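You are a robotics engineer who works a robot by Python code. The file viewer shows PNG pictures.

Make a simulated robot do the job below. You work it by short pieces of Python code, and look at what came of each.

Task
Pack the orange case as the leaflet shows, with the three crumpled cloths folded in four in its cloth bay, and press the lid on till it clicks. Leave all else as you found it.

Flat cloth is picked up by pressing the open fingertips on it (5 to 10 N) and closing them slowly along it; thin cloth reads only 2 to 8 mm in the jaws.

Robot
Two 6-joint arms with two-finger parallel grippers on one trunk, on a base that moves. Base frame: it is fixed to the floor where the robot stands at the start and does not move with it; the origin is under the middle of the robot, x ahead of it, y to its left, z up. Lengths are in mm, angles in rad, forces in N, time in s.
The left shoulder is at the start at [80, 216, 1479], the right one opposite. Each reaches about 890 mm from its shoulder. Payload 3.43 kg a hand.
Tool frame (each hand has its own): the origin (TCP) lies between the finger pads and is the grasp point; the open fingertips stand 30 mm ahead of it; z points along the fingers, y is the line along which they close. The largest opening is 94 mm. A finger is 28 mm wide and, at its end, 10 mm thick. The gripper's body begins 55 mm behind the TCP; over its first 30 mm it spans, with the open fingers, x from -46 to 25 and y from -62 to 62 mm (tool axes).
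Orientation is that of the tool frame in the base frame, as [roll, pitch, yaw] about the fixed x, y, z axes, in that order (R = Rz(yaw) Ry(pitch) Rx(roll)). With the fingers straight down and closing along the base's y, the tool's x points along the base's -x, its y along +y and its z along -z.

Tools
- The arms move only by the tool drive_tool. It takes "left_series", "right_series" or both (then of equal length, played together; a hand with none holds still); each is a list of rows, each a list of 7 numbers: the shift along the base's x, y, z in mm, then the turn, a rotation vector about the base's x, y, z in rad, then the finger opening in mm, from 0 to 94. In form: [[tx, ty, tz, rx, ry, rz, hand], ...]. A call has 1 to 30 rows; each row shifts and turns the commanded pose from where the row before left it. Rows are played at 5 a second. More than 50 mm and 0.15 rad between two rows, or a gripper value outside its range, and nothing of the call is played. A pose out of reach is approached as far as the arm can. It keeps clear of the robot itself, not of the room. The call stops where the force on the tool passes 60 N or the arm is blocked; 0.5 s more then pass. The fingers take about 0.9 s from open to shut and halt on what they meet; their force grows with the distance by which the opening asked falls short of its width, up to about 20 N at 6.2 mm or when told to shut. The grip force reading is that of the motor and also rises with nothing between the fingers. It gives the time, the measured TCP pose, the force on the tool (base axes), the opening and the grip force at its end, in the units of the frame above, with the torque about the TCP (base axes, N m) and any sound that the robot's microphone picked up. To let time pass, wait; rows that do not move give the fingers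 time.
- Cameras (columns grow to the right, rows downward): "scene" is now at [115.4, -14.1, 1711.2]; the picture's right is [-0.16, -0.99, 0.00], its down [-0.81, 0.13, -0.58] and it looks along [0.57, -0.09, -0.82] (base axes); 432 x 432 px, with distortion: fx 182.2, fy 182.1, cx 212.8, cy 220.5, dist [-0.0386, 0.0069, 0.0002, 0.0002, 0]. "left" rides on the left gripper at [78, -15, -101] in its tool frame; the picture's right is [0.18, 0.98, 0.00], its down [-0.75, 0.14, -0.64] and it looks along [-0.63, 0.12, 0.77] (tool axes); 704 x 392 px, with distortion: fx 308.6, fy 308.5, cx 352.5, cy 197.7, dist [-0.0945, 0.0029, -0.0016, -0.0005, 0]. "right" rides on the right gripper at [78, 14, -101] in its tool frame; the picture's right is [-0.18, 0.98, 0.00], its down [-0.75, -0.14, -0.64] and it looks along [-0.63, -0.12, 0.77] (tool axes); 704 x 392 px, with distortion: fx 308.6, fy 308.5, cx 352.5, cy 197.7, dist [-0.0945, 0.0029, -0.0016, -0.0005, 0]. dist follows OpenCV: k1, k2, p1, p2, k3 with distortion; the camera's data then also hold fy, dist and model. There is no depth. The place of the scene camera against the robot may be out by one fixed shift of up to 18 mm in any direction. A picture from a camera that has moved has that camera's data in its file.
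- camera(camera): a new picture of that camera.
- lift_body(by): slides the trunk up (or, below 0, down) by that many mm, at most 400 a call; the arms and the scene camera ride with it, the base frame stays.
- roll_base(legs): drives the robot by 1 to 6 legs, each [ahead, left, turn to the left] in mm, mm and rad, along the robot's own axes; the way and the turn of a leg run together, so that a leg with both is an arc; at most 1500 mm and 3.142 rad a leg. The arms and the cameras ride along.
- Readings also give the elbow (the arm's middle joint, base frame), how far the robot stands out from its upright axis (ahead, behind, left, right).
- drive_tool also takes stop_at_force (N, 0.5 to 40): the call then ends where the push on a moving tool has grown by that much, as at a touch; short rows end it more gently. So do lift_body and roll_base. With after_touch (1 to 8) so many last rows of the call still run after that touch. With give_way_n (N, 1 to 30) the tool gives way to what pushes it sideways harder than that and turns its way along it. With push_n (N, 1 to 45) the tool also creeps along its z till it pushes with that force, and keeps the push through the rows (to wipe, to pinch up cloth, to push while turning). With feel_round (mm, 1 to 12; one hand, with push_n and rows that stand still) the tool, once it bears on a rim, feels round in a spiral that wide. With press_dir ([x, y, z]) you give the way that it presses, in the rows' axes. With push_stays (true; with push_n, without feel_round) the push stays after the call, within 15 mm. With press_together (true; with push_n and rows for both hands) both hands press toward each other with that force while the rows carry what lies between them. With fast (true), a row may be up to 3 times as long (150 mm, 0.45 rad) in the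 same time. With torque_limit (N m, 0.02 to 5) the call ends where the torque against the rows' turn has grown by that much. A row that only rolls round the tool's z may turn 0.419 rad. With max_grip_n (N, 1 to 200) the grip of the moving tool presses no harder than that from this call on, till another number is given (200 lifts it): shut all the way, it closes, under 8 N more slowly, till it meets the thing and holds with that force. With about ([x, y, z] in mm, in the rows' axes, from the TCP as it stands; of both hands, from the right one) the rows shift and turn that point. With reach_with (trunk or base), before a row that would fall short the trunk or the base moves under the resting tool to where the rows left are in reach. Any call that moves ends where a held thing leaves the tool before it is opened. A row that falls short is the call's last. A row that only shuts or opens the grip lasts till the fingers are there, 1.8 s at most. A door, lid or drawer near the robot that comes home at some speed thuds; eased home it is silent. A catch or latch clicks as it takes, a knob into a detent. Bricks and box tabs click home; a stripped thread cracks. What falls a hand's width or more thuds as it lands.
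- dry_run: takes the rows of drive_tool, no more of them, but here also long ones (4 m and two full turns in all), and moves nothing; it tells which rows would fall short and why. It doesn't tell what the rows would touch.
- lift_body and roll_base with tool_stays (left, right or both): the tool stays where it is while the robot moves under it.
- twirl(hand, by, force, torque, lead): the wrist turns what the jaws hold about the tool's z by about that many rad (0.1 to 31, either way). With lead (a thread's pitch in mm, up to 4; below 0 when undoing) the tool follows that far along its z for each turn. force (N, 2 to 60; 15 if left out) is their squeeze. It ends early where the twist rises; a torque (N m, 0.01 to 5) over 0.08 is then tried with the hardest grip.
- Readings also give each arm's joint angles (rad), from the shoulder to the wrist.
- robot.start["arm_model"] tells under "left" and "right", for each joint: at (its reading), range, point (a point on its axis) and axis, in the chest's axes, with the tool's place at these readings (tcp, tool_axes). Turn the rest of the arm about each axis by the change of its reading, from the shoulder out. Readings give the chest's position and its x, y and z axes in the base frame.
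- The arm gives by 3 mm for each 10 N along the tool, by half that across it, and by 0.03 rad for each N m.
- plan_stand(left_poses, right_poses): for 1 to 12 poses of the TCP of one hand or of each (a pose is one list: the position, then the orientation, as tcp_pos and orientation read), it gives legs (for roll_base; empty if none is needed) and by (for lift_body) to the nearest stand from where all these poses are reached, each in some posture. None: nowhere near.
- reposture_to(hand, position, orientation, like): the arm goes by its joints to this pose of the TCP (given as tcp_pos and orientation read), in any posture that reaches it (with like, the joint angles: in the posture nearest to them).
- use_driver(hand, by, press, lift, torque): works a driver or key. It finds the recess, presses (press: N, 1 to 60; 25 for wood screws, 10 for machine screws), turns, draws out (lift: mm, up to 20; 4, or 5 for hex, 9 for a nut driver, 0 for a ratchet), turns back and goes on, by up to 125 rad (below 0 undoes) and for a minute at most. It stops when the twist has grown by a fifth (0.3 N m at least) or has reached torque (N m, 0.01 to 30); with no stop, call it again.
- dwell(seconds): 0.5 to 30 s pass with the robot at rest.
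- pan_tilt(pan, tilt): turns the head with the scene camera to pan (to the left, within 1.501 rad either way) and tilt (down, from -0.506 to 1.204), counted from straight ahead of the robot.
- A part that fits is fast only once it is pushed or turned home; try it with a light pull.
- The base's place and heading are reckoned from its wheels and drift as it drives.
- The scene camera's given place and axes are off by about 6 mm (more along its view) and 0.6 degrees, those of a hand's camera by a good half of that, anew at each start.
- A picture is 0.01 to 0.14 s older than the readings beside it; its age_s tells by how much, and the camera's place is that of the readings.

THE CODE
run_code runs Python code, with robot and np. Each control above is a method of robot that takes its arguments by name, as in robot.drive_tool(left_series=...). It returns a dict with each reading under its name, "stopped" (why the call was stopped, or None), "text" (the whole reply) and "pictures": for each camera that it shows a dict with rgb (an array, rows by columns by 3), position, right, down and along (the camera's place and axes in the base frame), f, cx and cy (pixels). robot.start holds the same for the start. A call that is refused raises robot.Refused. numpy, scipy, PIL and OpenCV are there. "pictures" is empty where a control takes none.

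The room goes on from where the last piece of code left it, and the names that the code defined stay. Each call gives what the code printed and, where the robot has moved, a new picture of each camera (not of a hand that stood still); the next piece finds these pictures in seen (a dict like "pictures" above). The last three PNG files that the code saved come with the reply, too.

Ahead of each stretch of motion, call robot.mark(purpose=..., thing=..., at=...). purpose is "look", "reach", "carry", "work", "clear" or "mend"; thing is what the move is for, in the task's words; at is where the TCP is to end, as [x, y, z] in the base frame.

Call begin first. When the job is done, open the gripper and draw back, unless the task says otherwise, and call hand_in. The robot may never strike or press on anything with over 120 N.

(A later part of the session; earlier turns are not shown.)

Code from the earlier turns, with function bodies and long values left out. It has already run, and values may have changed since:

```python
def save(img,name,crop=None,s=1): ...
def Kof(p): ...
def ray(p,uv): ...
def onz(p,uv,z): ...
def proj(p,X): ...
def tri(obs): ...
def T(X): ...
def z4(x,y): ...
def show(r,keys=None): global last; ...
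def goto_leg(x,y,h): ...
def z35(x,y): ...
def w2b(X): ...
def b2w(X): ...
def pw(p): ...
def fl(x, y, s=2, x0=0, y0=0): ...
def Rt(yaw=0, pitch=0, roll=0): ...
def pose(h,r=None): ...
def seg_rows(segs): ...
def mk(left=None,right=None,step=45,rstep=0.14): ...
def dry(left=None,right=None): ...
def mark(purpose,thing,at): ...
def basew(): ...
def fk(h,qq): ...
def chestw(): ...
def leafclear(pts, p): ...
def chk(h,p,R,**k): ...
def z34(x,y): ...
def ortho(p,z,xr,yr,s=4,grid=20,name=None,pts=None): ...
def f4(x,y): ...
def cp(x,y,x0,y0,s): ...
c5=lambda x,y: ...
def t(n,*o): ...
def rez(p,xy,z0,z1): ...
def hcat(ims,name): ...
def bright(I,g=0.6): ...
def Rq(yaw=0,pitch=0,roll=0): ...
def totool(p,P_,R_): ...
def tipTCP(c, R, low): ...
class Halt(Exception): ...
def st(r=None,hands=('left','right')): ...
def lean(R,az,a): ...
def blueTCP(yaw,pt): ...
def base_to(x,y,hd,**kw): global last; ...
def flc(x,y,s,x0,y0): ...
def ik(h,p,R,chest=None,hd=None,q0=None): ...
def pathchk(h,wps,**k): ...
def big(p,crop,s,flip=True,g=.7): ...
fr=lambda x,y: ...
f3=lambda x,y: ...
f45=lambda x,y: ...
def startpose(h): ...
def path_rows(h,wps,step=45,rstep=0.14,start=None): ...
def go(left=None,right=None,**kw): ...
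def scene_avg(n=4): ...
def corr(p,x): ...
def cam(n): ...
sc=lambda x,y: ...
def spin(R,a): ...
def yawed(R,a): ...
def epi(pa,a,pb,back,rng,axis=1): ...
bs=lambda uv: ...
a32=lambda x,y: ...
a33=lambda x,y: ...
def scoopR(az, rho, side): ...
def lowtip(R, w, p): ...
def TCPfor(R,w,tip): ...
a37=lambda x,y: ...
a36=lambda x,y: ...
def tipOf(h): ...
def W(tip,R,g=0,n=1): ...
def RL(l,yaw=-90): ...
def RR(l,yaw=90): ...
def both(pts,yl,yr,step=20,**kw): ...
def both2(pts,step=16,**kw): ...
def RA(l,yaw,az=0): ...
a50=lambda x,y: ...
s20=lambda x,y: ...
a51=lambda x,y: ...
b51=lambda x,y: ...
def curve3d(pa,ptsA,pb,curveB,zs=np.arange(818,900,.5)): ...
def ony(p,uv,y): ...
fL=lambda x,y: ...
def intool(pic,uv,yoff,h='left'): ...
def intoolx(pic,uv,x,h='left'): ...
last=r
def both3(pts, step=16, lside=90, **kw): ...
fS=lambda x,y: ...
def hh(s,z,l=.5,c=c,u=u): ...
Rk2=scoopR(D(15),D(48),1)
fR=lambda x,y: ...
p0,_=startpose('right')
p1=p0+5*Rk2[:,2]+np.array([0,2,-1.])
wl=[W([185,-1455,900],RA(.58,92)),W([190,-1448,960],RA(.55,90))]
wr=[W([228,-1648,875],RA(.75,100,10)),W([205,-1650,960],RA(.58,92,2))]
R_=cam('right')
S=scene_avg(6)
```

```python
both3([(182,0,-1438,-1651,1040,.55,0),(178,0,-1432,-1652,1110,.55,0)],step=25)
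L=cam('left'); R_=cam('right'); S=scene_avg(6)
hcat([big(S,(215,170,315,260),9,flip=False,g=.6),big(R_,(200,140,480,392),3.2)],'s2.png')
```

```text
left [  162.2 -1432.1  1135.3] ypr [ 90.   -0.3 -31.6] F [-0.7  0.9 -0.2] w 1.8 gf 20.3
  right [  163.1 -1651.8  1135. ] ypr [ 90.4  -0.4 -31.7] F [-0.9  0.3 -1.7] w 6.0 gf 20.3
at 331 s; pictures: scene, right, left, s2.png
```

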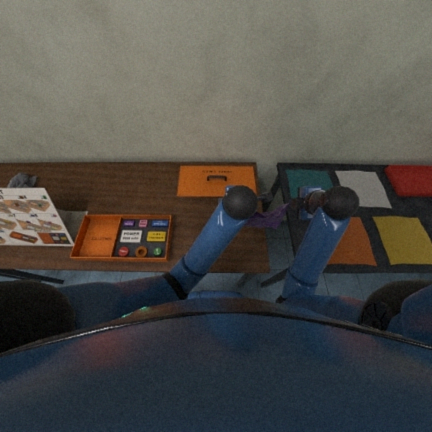

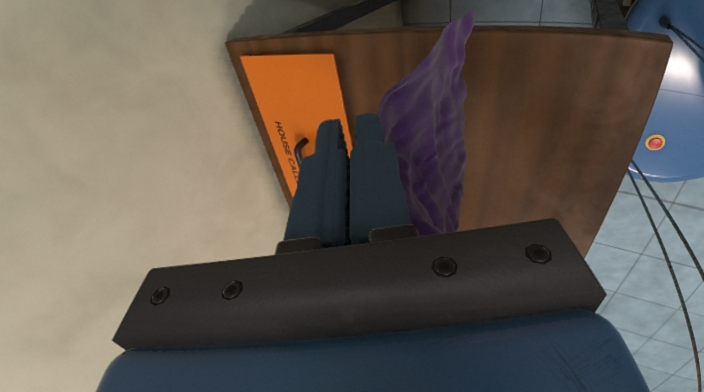

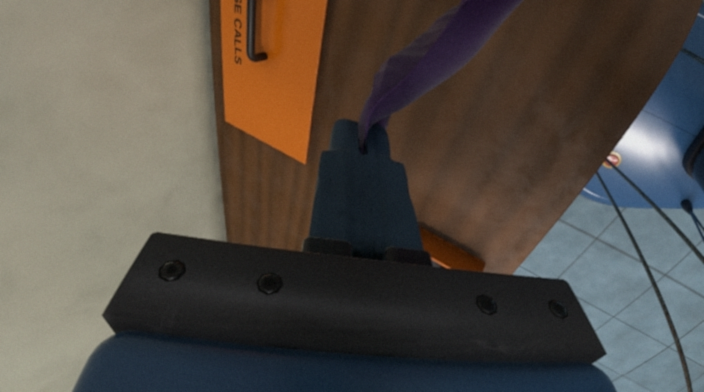

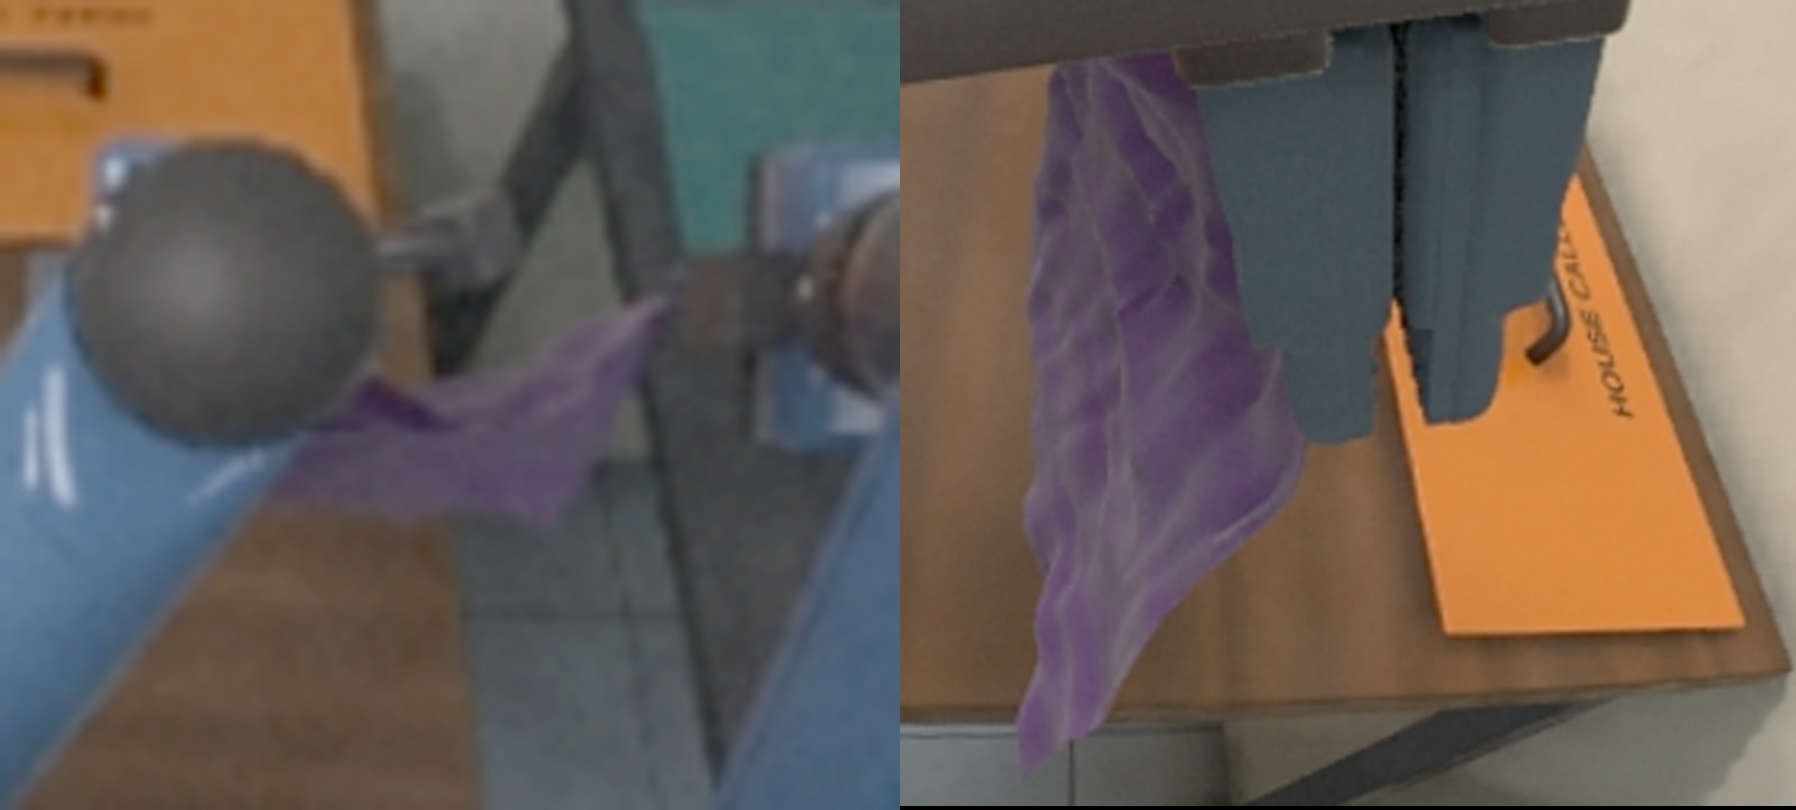

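```python
t('BR',(R_,fl(1025-900,775,3.2,200,140)),(S,cp(545,525,215,170,9)))
both3([(178,0,-1420,-1660,1110,.55,0)],step=10)
L=cam('left'); R_=cam('right'); S=scene_avg(6)
hcat([big(S,(215,170,315,260),9,flip=False,g=.6),big(R_,(200,140,480,392),3.2)],'s3.png')
```

```text
BR [  193.9 -1666.7   858.3] [2.1 2.1]
  left [  163.  -1420.3  1135.3] ypr [ 89.9   0.2 -31.5] F [-0.4  0.4  0.7] w 1.8 gf 19.9
  right [  162.6 -1660.1  1136. ] ypr [ 89.9   0.1 -31.2] F [-0.   0.7 -0.2] w 6.0 gf 19.8
at 333 s; pictures: scene, right, left, s3.png
```

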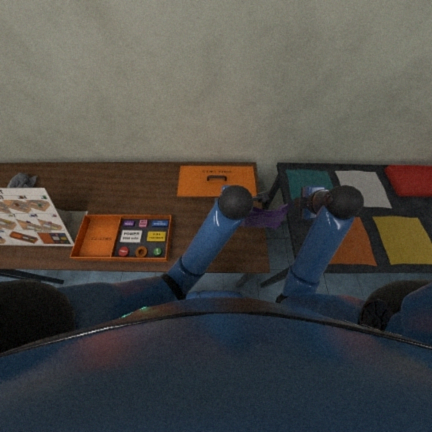

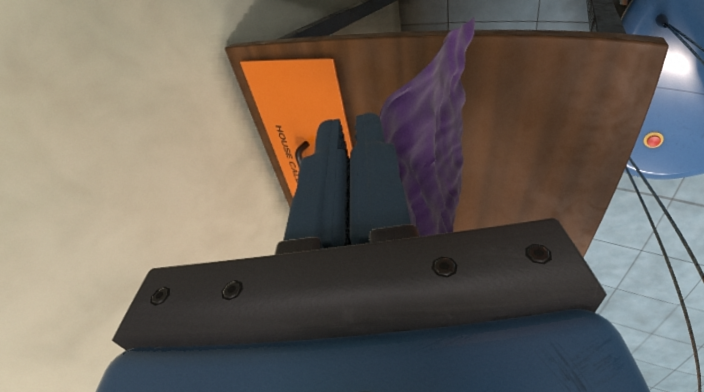

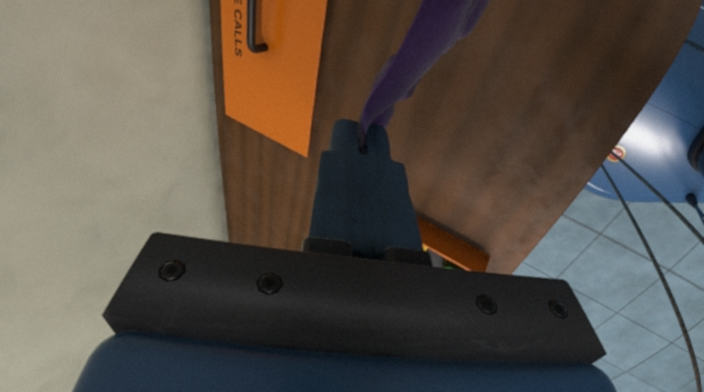

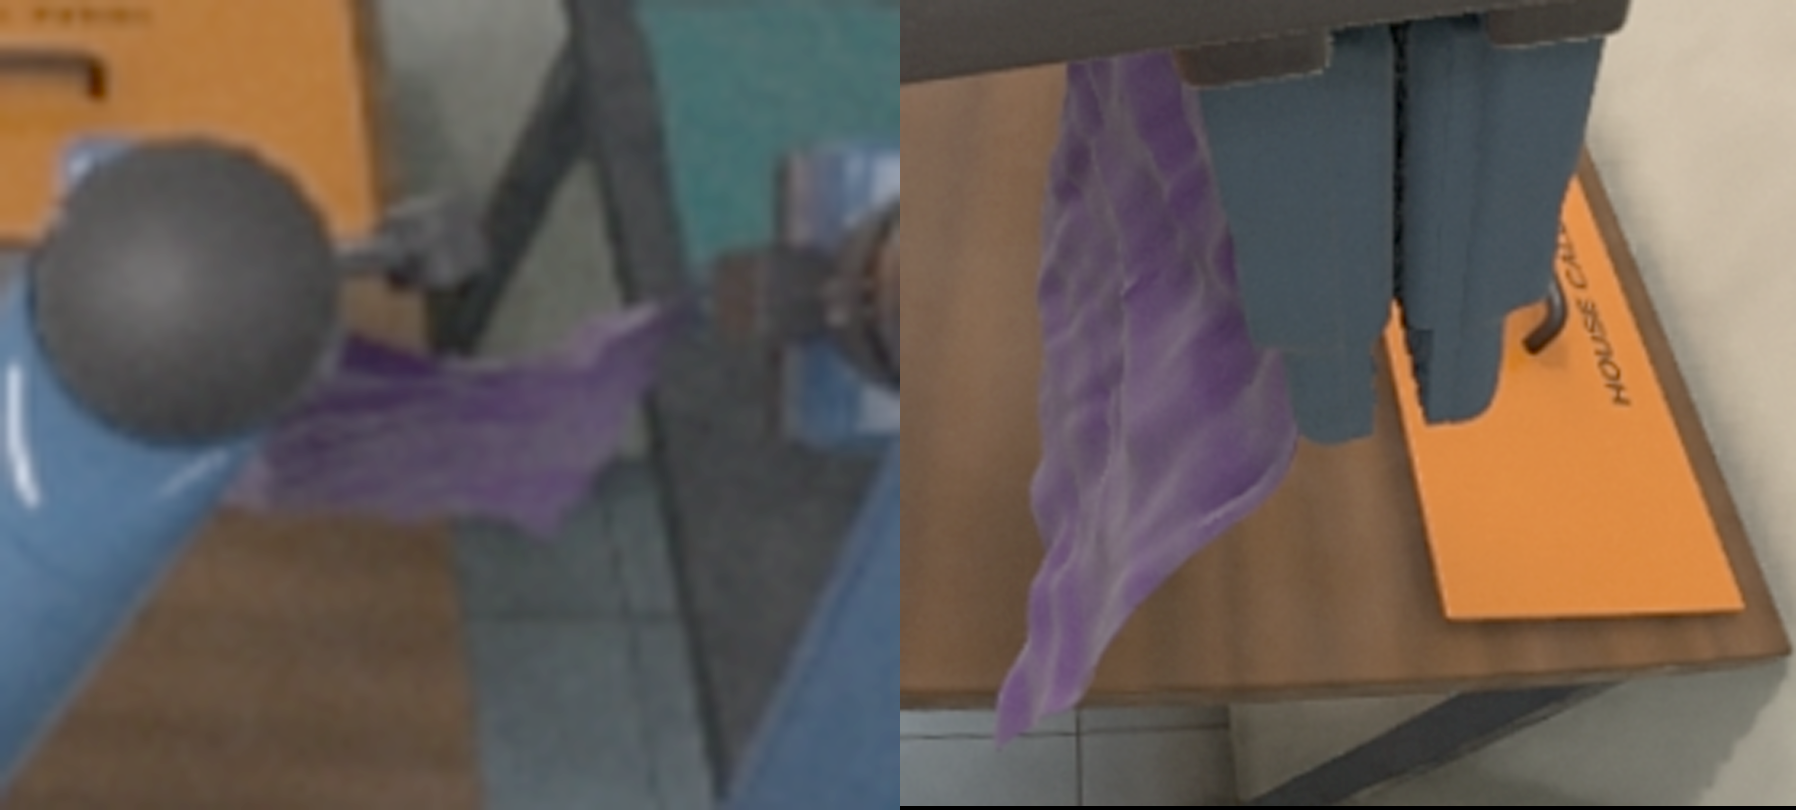

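```python
mark('work','purple cloth',[337,-1650,943])
yl,yr=-1403,-1650
both3([(175,0,yl,yr,1105,.55,0),(157,0,yl,yr,1087,.47,0),(155,0,yl,yr,1072,.42,0),(192,0,yl,yr,1050,.42,0),(345,0,yl,yr,917,.35,0)],step=16)
L=cam('left'); R_=cam('right'); S=scene_avg(6)
bright(ortho(S,823,(80,420),(-1720,-1340),s=2.6,grid=20),.6).save('o.png')
hcat([big(R_,(0,60,480,392),3)],'r.png')
```

```text
Traceback (most recent call last):
  File "code152", line 3, in <module>
    both3([(175,0,yl,yr,1105,.55,0),(157,0,yl,yr,1087,.47,0),(155,0,yl,yr,1072,.42,0),(192,0,yl,yr,1050,.42,0),(345,0,yl,yr,917,.35,0)],step=16)
    ~~~~~^^^^^^^^^^^^^^^^^^^^^^^^^^^^^^^^^^^^^^^^^^^^^^^^^^^^^^^^^^^^^^^^^^^^^^^^^^^^^^^^^^^^^^^^^^^^^^^^^^^^^^^^^^^^^^^^^^^^^^^^^^^^^^^^^^^^^^^
  File "code138", line 4, in both3
    return go(left=wl,right=wr,step=step,**kw)
  File "code70", line 19, in go
    try: return _go(left,right,**kw)
                ~~~^^^^^^^^^^^^^^^^^
  File "code32", line 13, in go
    if not tx.startswith('every row is in reach'): raise Halt('DRY: '+tx)
                                                   ^^^^^^^^^^^^^^^^^^^^^^
Halt: DRY: left hand would fall short: row 4 (row 4: joint 5 at its end (1 is at the shoulder); short by 5.0 mm and 0.017 rad; another posture of the arm reaches the last pose; with reach_with the robot looks for a place from which the rows are in reach)
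at 333 s; pictures: scene
```

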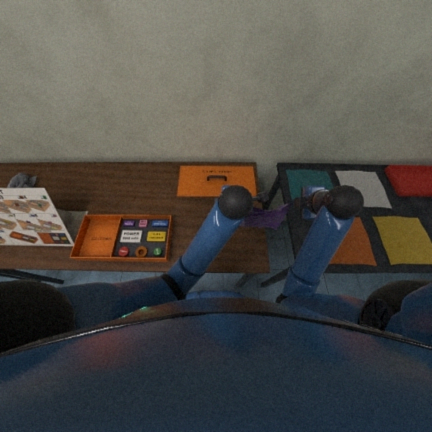

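```python
print([l for l in last['text'].split('\n') if 'joint' in l])
print([ (j['range']) for j in robot.start['arm_model']['left']['joints']] if 'joints' in robot.start['arm_model']['left'] else robot.start['arm_model']['left'].keys())
def test3(pts,step=16,lside=90):
    wl=[W([x+dx,yl,z],RA(l,lside+yw)) for x,dx,yl,yr,z,l,yw in pts]; wr=[W([x-dx,yr,z],RA(l,90+yw)) for x,dx,yl,yr,z,l,yw in pts]
    rl,rr=mk(wl,wr,step*2,.14); print(len(rl),robot.dry_run(left_series=rl[:30],right_series=rr[:30])['text'][:300])
test3([(175,0,yl,yr,1105,.55,0),(157,0,yl,yr,1087,.55,0),(155,0,yl,yr,1072,.52,0),(192,0,yl,yr,1050,.48,0),(345,0,yl,yr,917,.35,0),(305,0,yl,yr,930,.45,0),(247,0,yl,yr,918,.6,0),(203,0,yl,yr,882,.72,0),(170,0,yl,yr,850,.8,0),(160,0,yl,yr,837,.8,0)])
```

```text
['left_joint angles: [-0.819, 0.232, 0.0, 2.196, -0.433, -1.993, 2.117]', 'right_joint angles: [0.271, -0.003, 0.0, 2.519, 0.15, -1.981, -1.738]', "left joints allow a turn about the tool's z of: [5.061, -0.873]", "right joints allow a turn about the tool's z of: [4.712, -1.222]"]
dict_keys(['at', 'range', 'point', 'axis', 'slides', 'tcp', 'tool_axes'])
21 every row is in reach
at 333 s; pictures: scene
```

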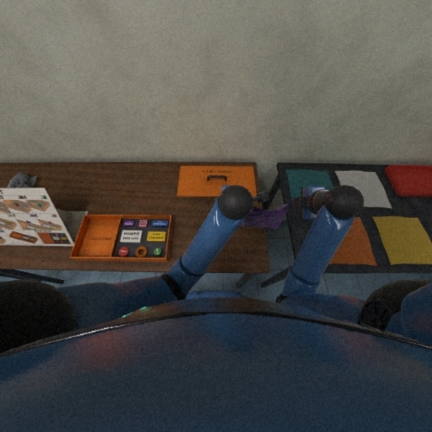

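```python
both3([(175,0,yl,yr,1105,.55,0),(157,0,yl,yr,1087,.55,0),(155,0,yl,yr,1072,.52,0),(192,0,yl,yr,1050,.48,0),(345,0,yl,yr,917,.35,0)],step=16)
L=cam('left'); R_=cam('right'); S=scene_avg(6)
bright(ortho(S,823,(80,420),(-1720,-1340),s=2.6,grid=20),.6).save('o.png')
hcat([big(R_,(0,60,480,392),3)],'r.png')
```

```text
left [  333.5 -1403.    945.4] ypr [ 90.   -0.2 -20.3] F [0.5 1.1 0.1] w 1.8 gf 20.4
  right [  333.4 -1650.2   944.9] ypr [ 90.    0.3 -20.3] F [-0.5  1.3  0.7] w 5.9 gf 19.7
at 338 s; pictures: scene, right, left, o.png, r.png
```

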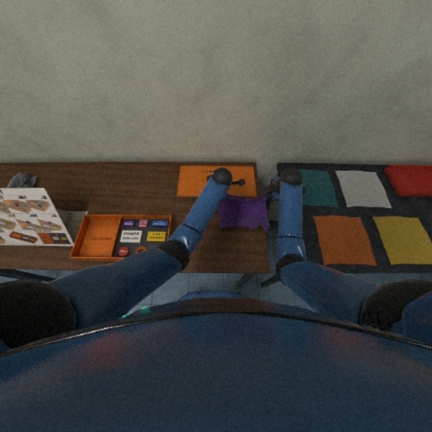

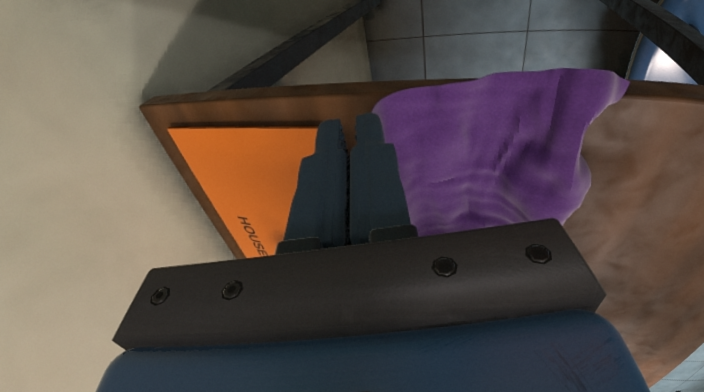

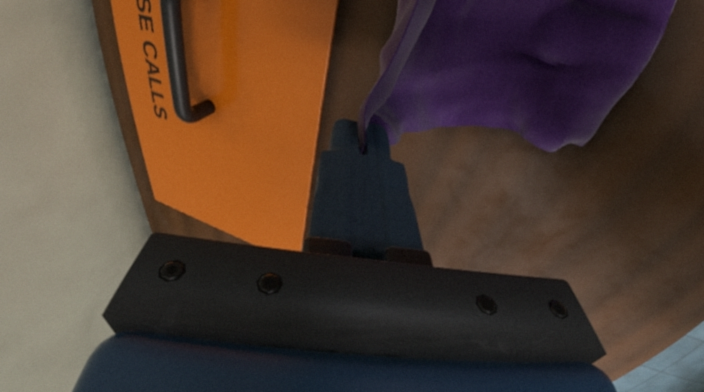

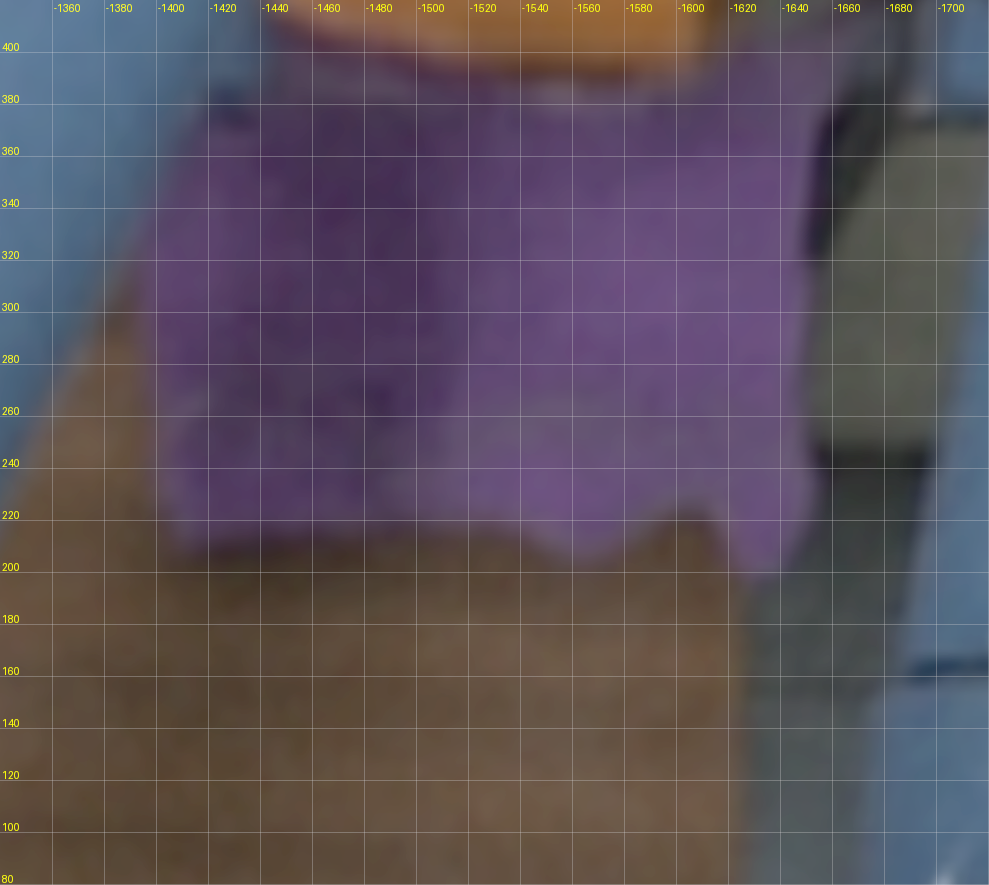

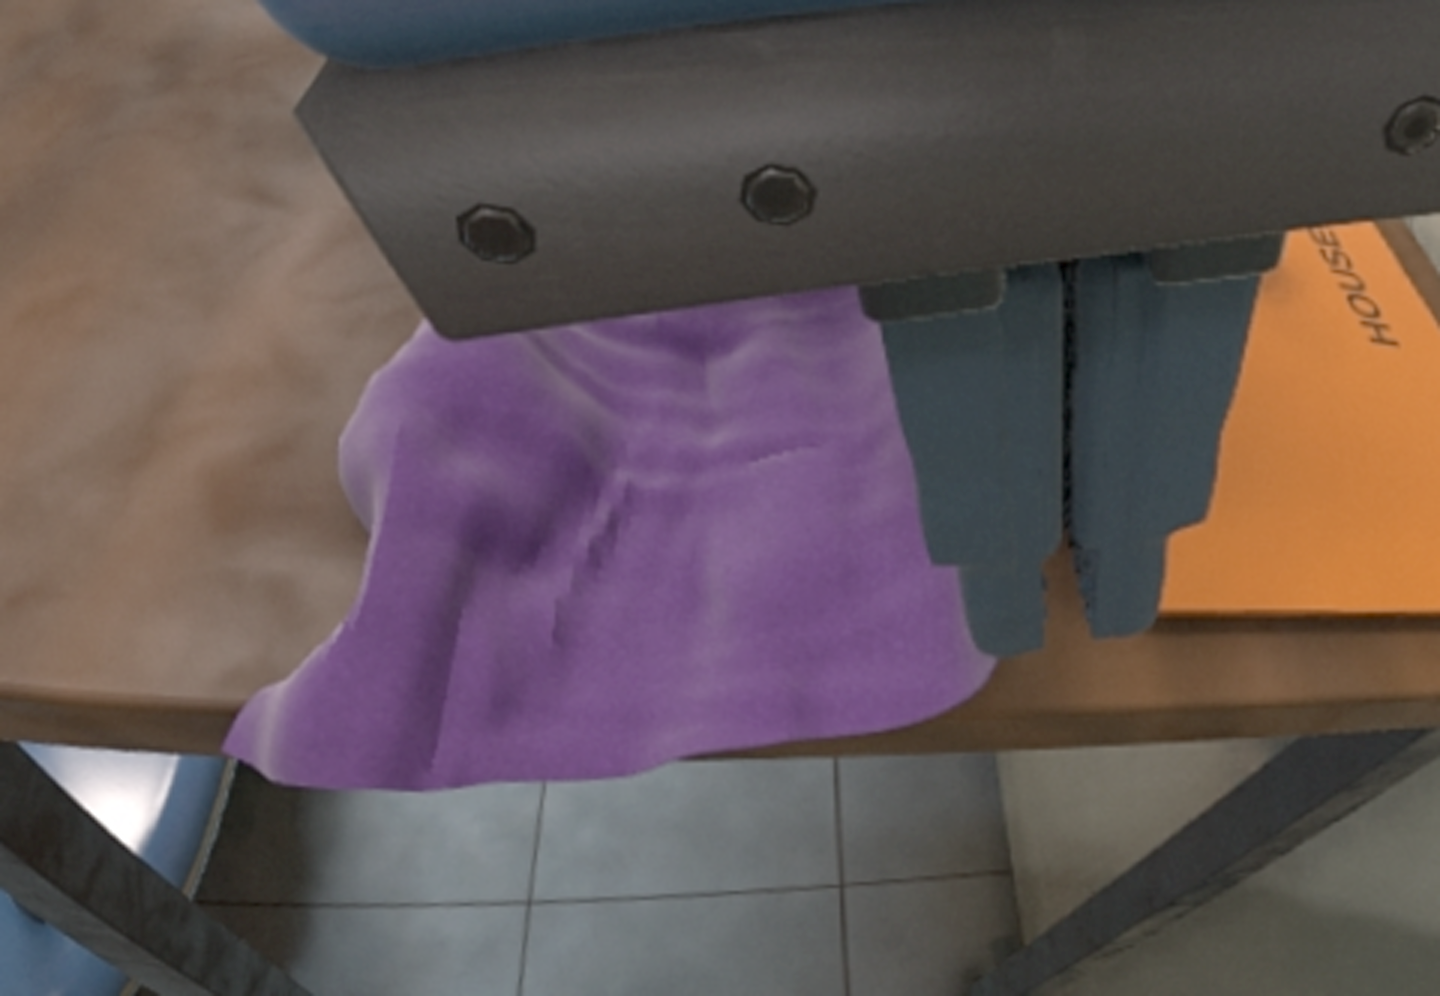

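```python
both3([(392,0,yl,yr,925,.35,0)],step=10)
L=cam('left'); R_=cam('right'); S=scene_avg(6)
bright(ortho(S,823,(120,420),(-1720,-1340),s=2.6,grid=20),.6).save('o.png')
hcat([big(R_,(0,60,400,392),2.5),big(L,(0,200,400,392),2.5)],'r.png')
```

```text
left [  382.4 -1403.    953.5] ypr [ 90.   -0.2 -19.8] F [-0.5  0.9 -0.4] w 1.8 gf 20.1
  right [  382.5 -1649.8   954.3] ypr [ 90.   -0.2 -20.3] F [-1.3 -0.2 -0.2] w 5.9 gf 20.1
at 340 s; pictures: scene, right, left, o.png, r.png
```

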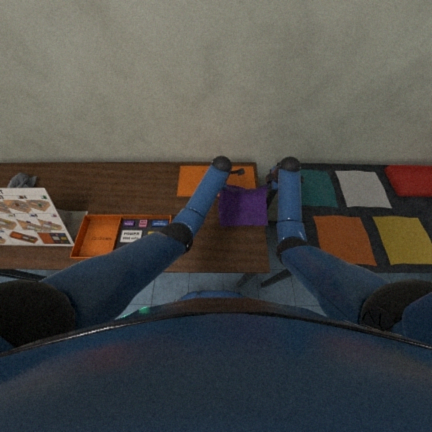

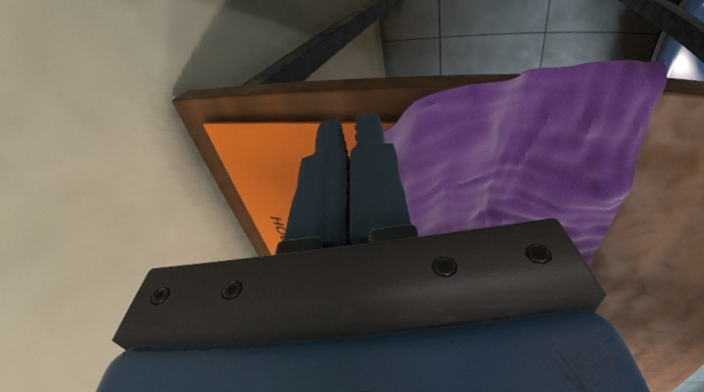

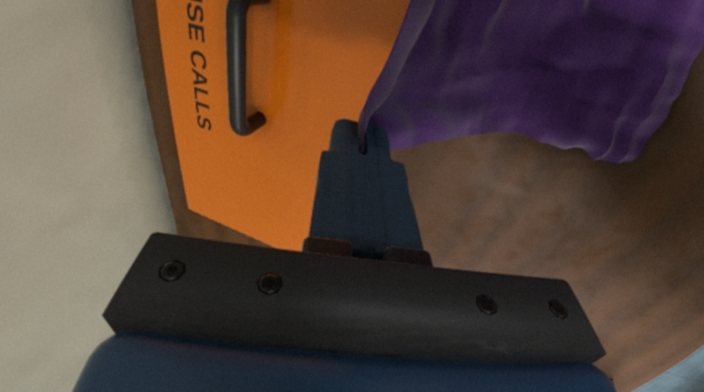

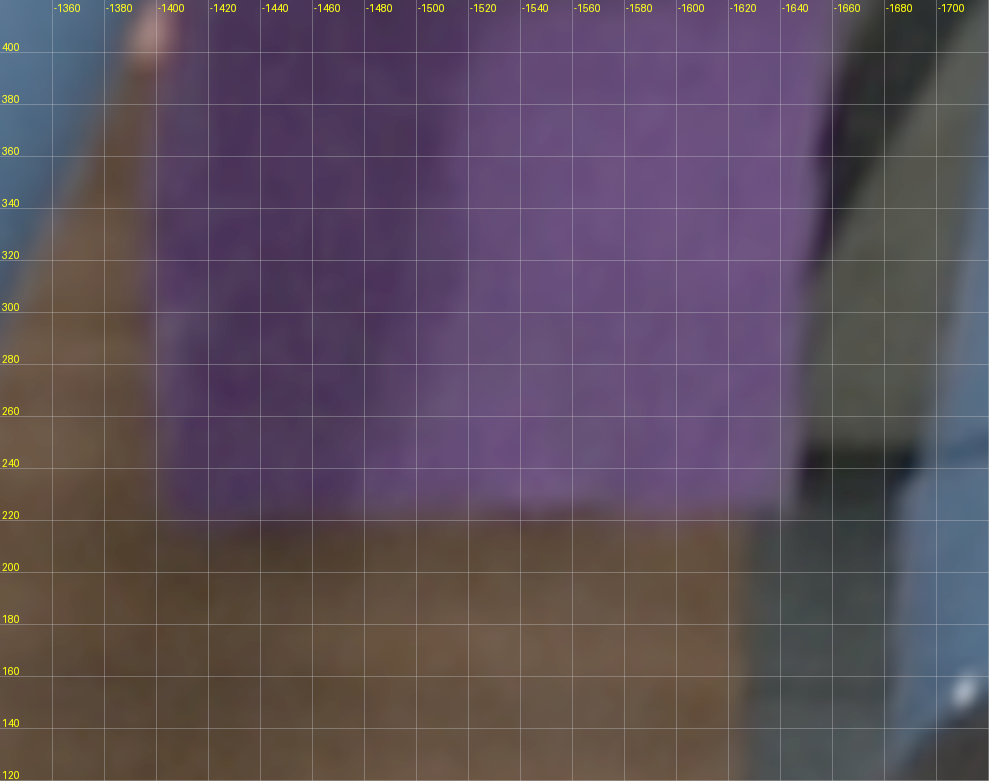

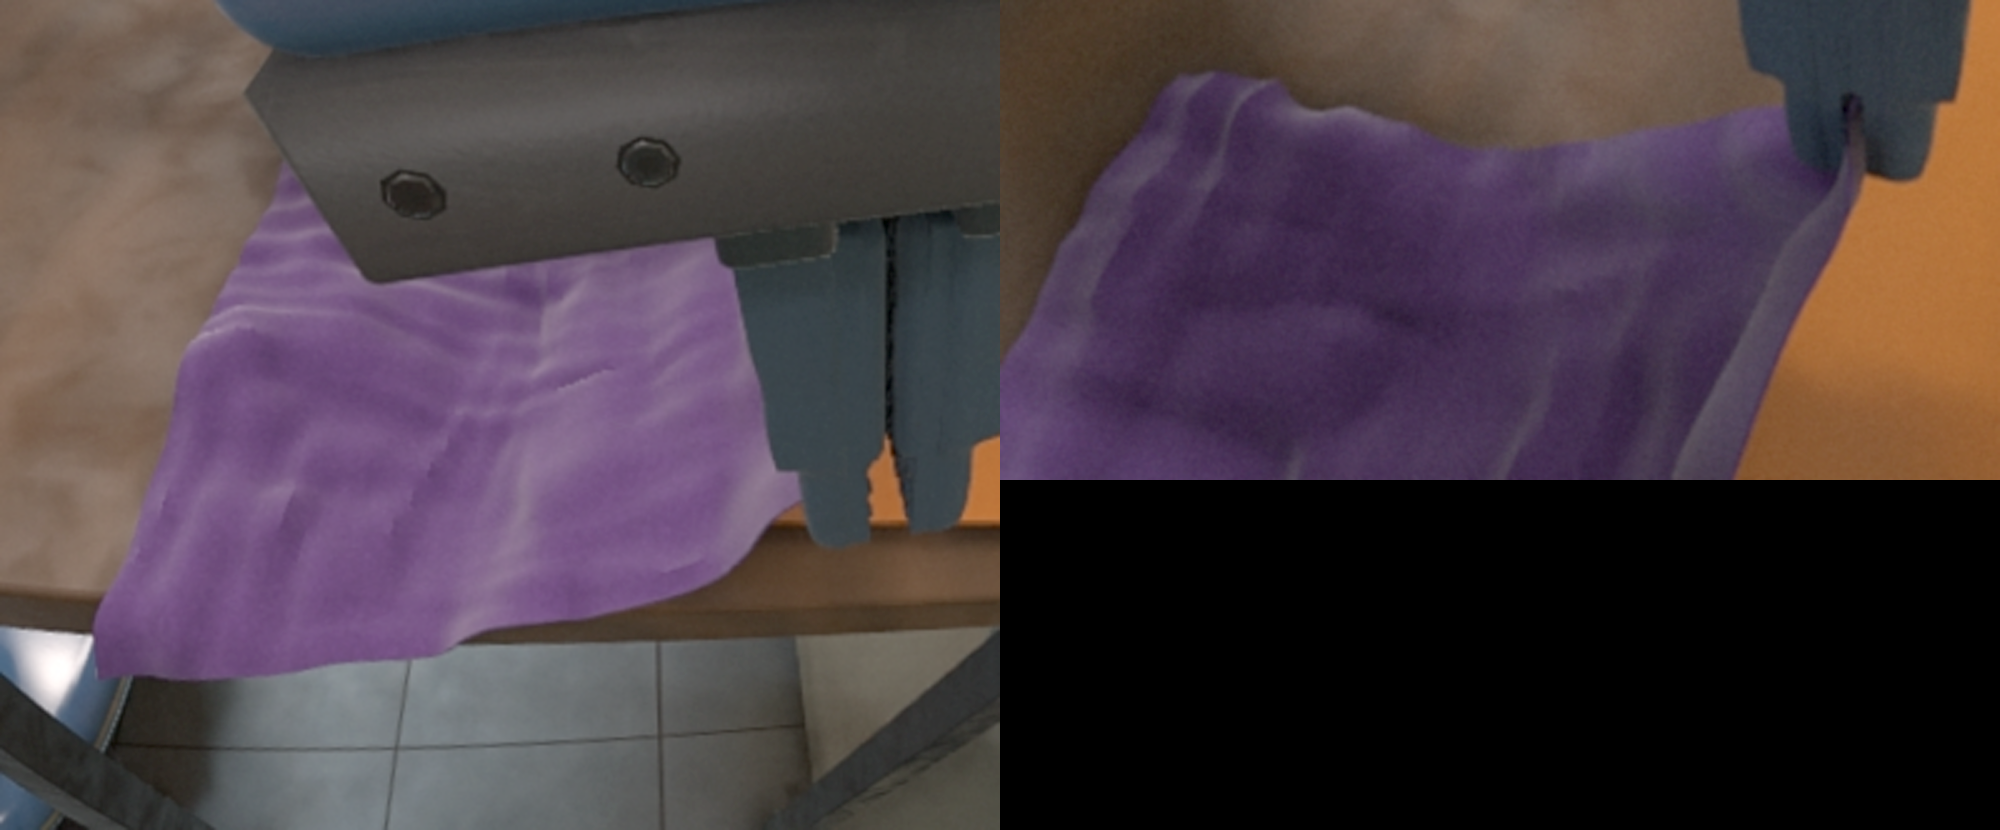

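```python
hcat([big(L,(0,210,160,330),9,g=.5)],'r.png')
fL=lambda x,y: fl(x-1000,y,2.5,0,200); fR=lambda x,y: fl(x,y,2.5,0,60)
for q in [(1175,78),(1275,80),(1095,185),(1005,360),(1480,147),(1780,108)]: print('L',np.round(onz(L,fL(*q),825)))
for q in [(98,678),(95,625),(185,350),(280,180),(440,655)]: print('R',np.round(onz(R_,fR(*q),821)))
```

```text
L [  219. -1414.   825.]
L [  243. -1404.   825.]
L [  218. -1448.   825.]
L [  223. -1496.   825.]
L [  305. -1402.   825.]
L [  385. -1357.   825.]
R [  230. -1656.   821.]
R [  225. -1643.   821.]
R [  220. -1555.   821.]
R [  224. -1472.   821.]
R [  309. -1649.   821.]
at 340 s; pictures: r.png
```

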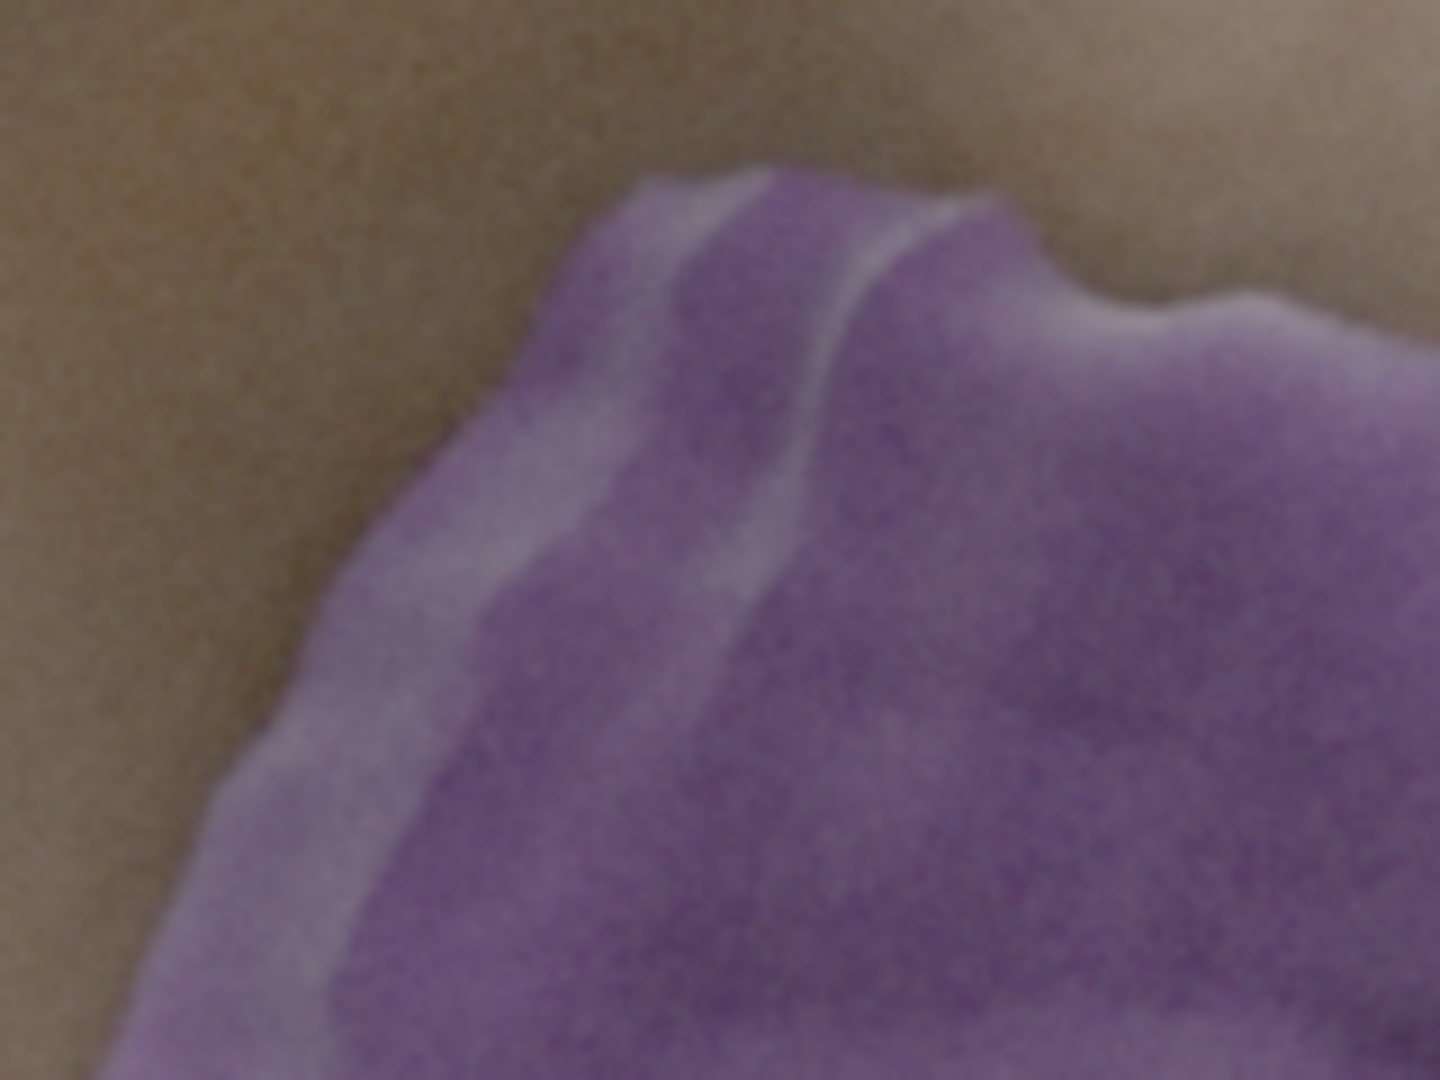

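```python
h=223; mark('work','purple cloth',[205,-1661,858])
both3([(h+150,-1,-1406,-1653,922,.45,0),(h+95,-2,-1410,-1657,912,.6,0),(h+48,-3,-1413,-1660,882,.72,0),(h+16,-4,-1414,-1661,851,.8,0)],step=16)
L=cam('left'); R_=cam('right'); S=scene_avg(6)
bright(ortho(S,823,(120,420),(-1720,-1340),s=2.6,grid=20),.6).save('o.png')
hcat([big(R_,(200,130,560,392),2.7),big(L,(200,170,560,392),2.7)],'r.png')
```

```text
left [  212.2 -1414.3   872. ] ypr [ 89.9   0.3 -45.8] F [-1.3  1.   1. ] w 1.8 gf 20.2
  right [  220.9 -1661.2   871.2] ypr [ 90.    0.1 -45.4] F [-0.3  0.9  1.9] w 5.9 gf 20.2
at 343 s; pictures: scene, right, left, o.png, r.png
```

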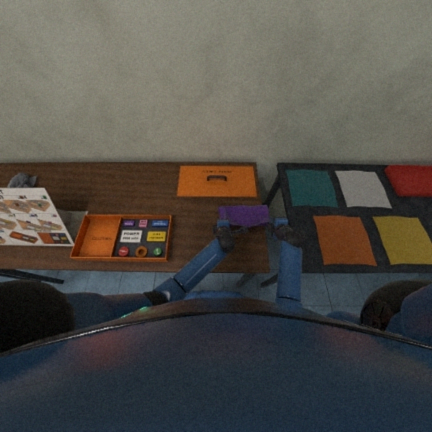

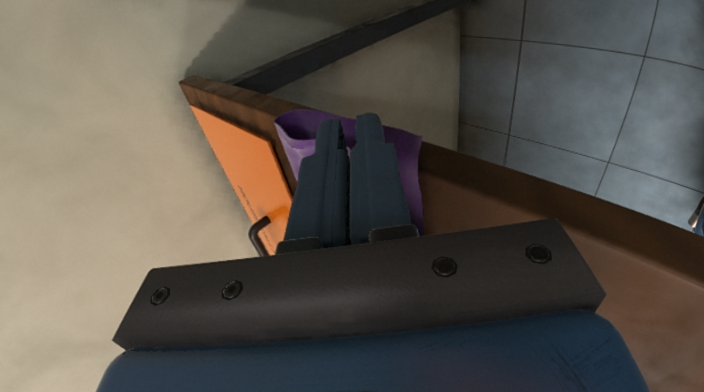

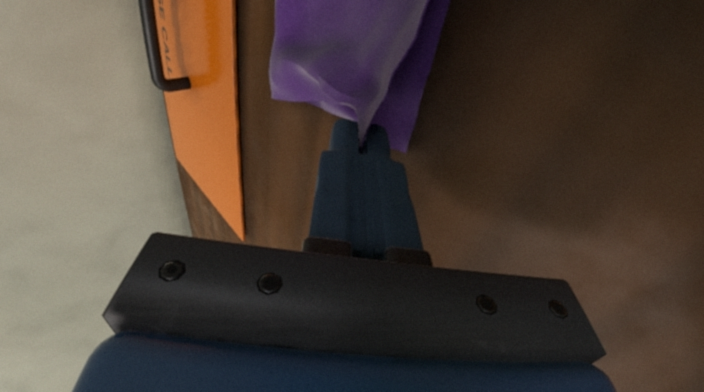

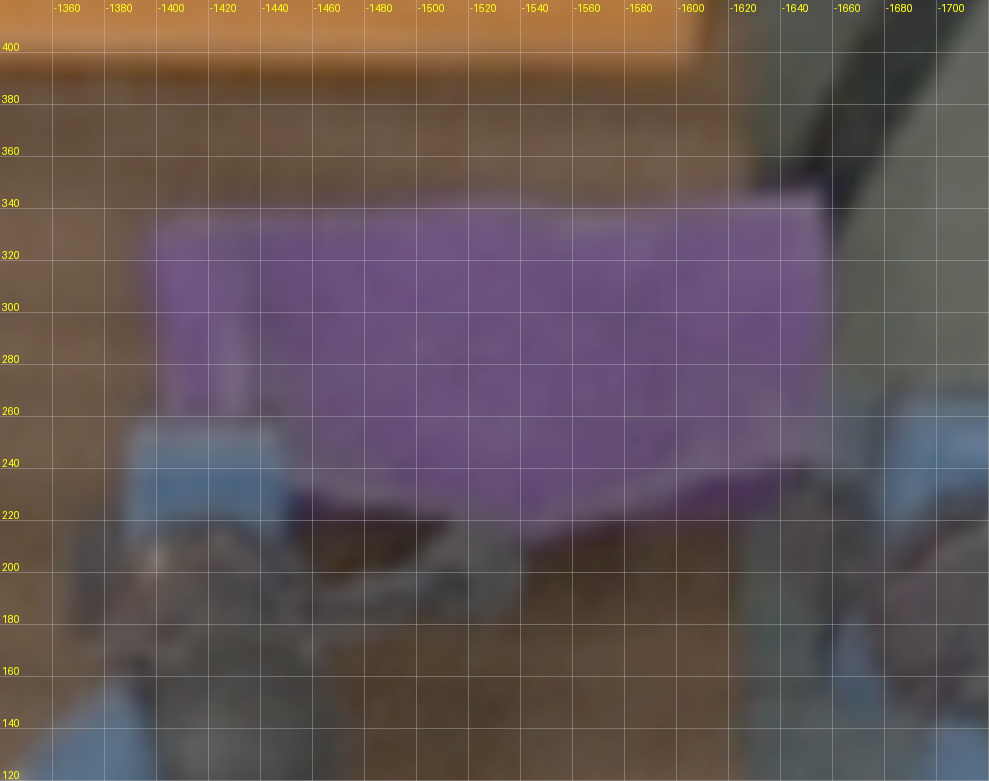

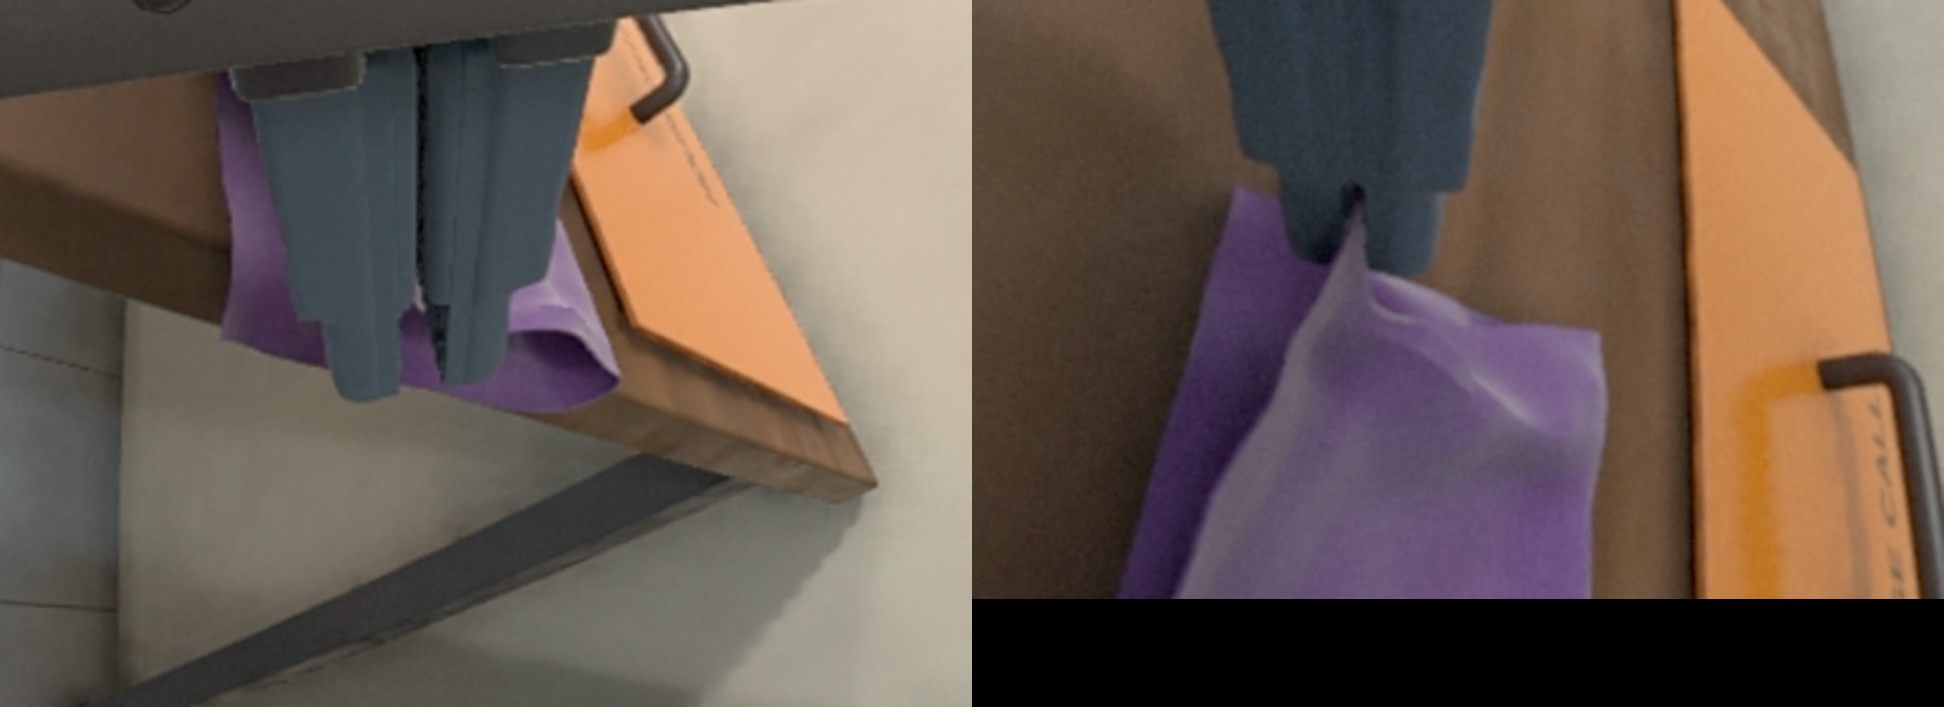

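```python
fR=lambda x,y: fl(x,y,2.7,200,130); fL=lambda x,y: fl(x-972,y,2.7,200,170)
for q in [(1237,186),(1120,598),(1600,332)]: print('L',np.round(onz(L,fL(*q),825)),np.round(onz(L,fL(*q),835)))
for q in [(220,338),(230,250),(218,80),(540,412),(620,380)]: print('R',np.round(onz(R_,fR(*q),821)),np.round(onz(R_,fR(*q),815)))
print(tipOf('left'),tipOf('right'))
```

```text
L [  221. -1413.   825.] [  215. -1419.   835.]
L [  224. -1485.   825.] [  218. -1485.   835.]
L [  348. -1390.   825.] [  332. -1398.   835.]
R [  223. -1659.   821.] [  228. -1654.   815.]
R [  227. -1637.   821.] [  232. -1632.   815.]
R [  226. -1587.   821.] [  231. -1579.   815.]
R [  326. -1654.   821.] [  336. -1650.   815.]
R [  380. -1633.   821.] [  393. -1627.   815.]
[  233.7 -1414.2   851.1] [  242.3 -1661.2   850.1]
at 343 s; pictures: none, as the robot has not moved
```

```python
Rl=RA(.8,90)
go(left=[W([223,-1419,837],Rl,0),W([223,-1419,837],Rl,14,3)],right=[W([228,-1666,835],Rl,0),W([228,-1666,835],Rl,16,3)],step=10,quiet=True)
mark('clear','purple cloth',[150,-1380,940])
go(left=[W([193,-1419,845],Rl,14),W([175,-1410,880],Rl,14)],right=[W([198,-1672,842],Rl,16),W([190,-1700,875],Rl,24)],step=14,quiet=True)
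L=cam('left'); R_=cam('right'); S=scene_avg(6)
bright(ortho(S,826,(120,420),(-1720,-1340),s=2.6,grid=20),.6).save('o.png')
hcat([big(R_,(200,130,560,392),2.7),big(L,(200,170,560,392),2.7)],'r.png')
```

```text
at 346 s; pictures: scene, right, left, o.png, r.png
```

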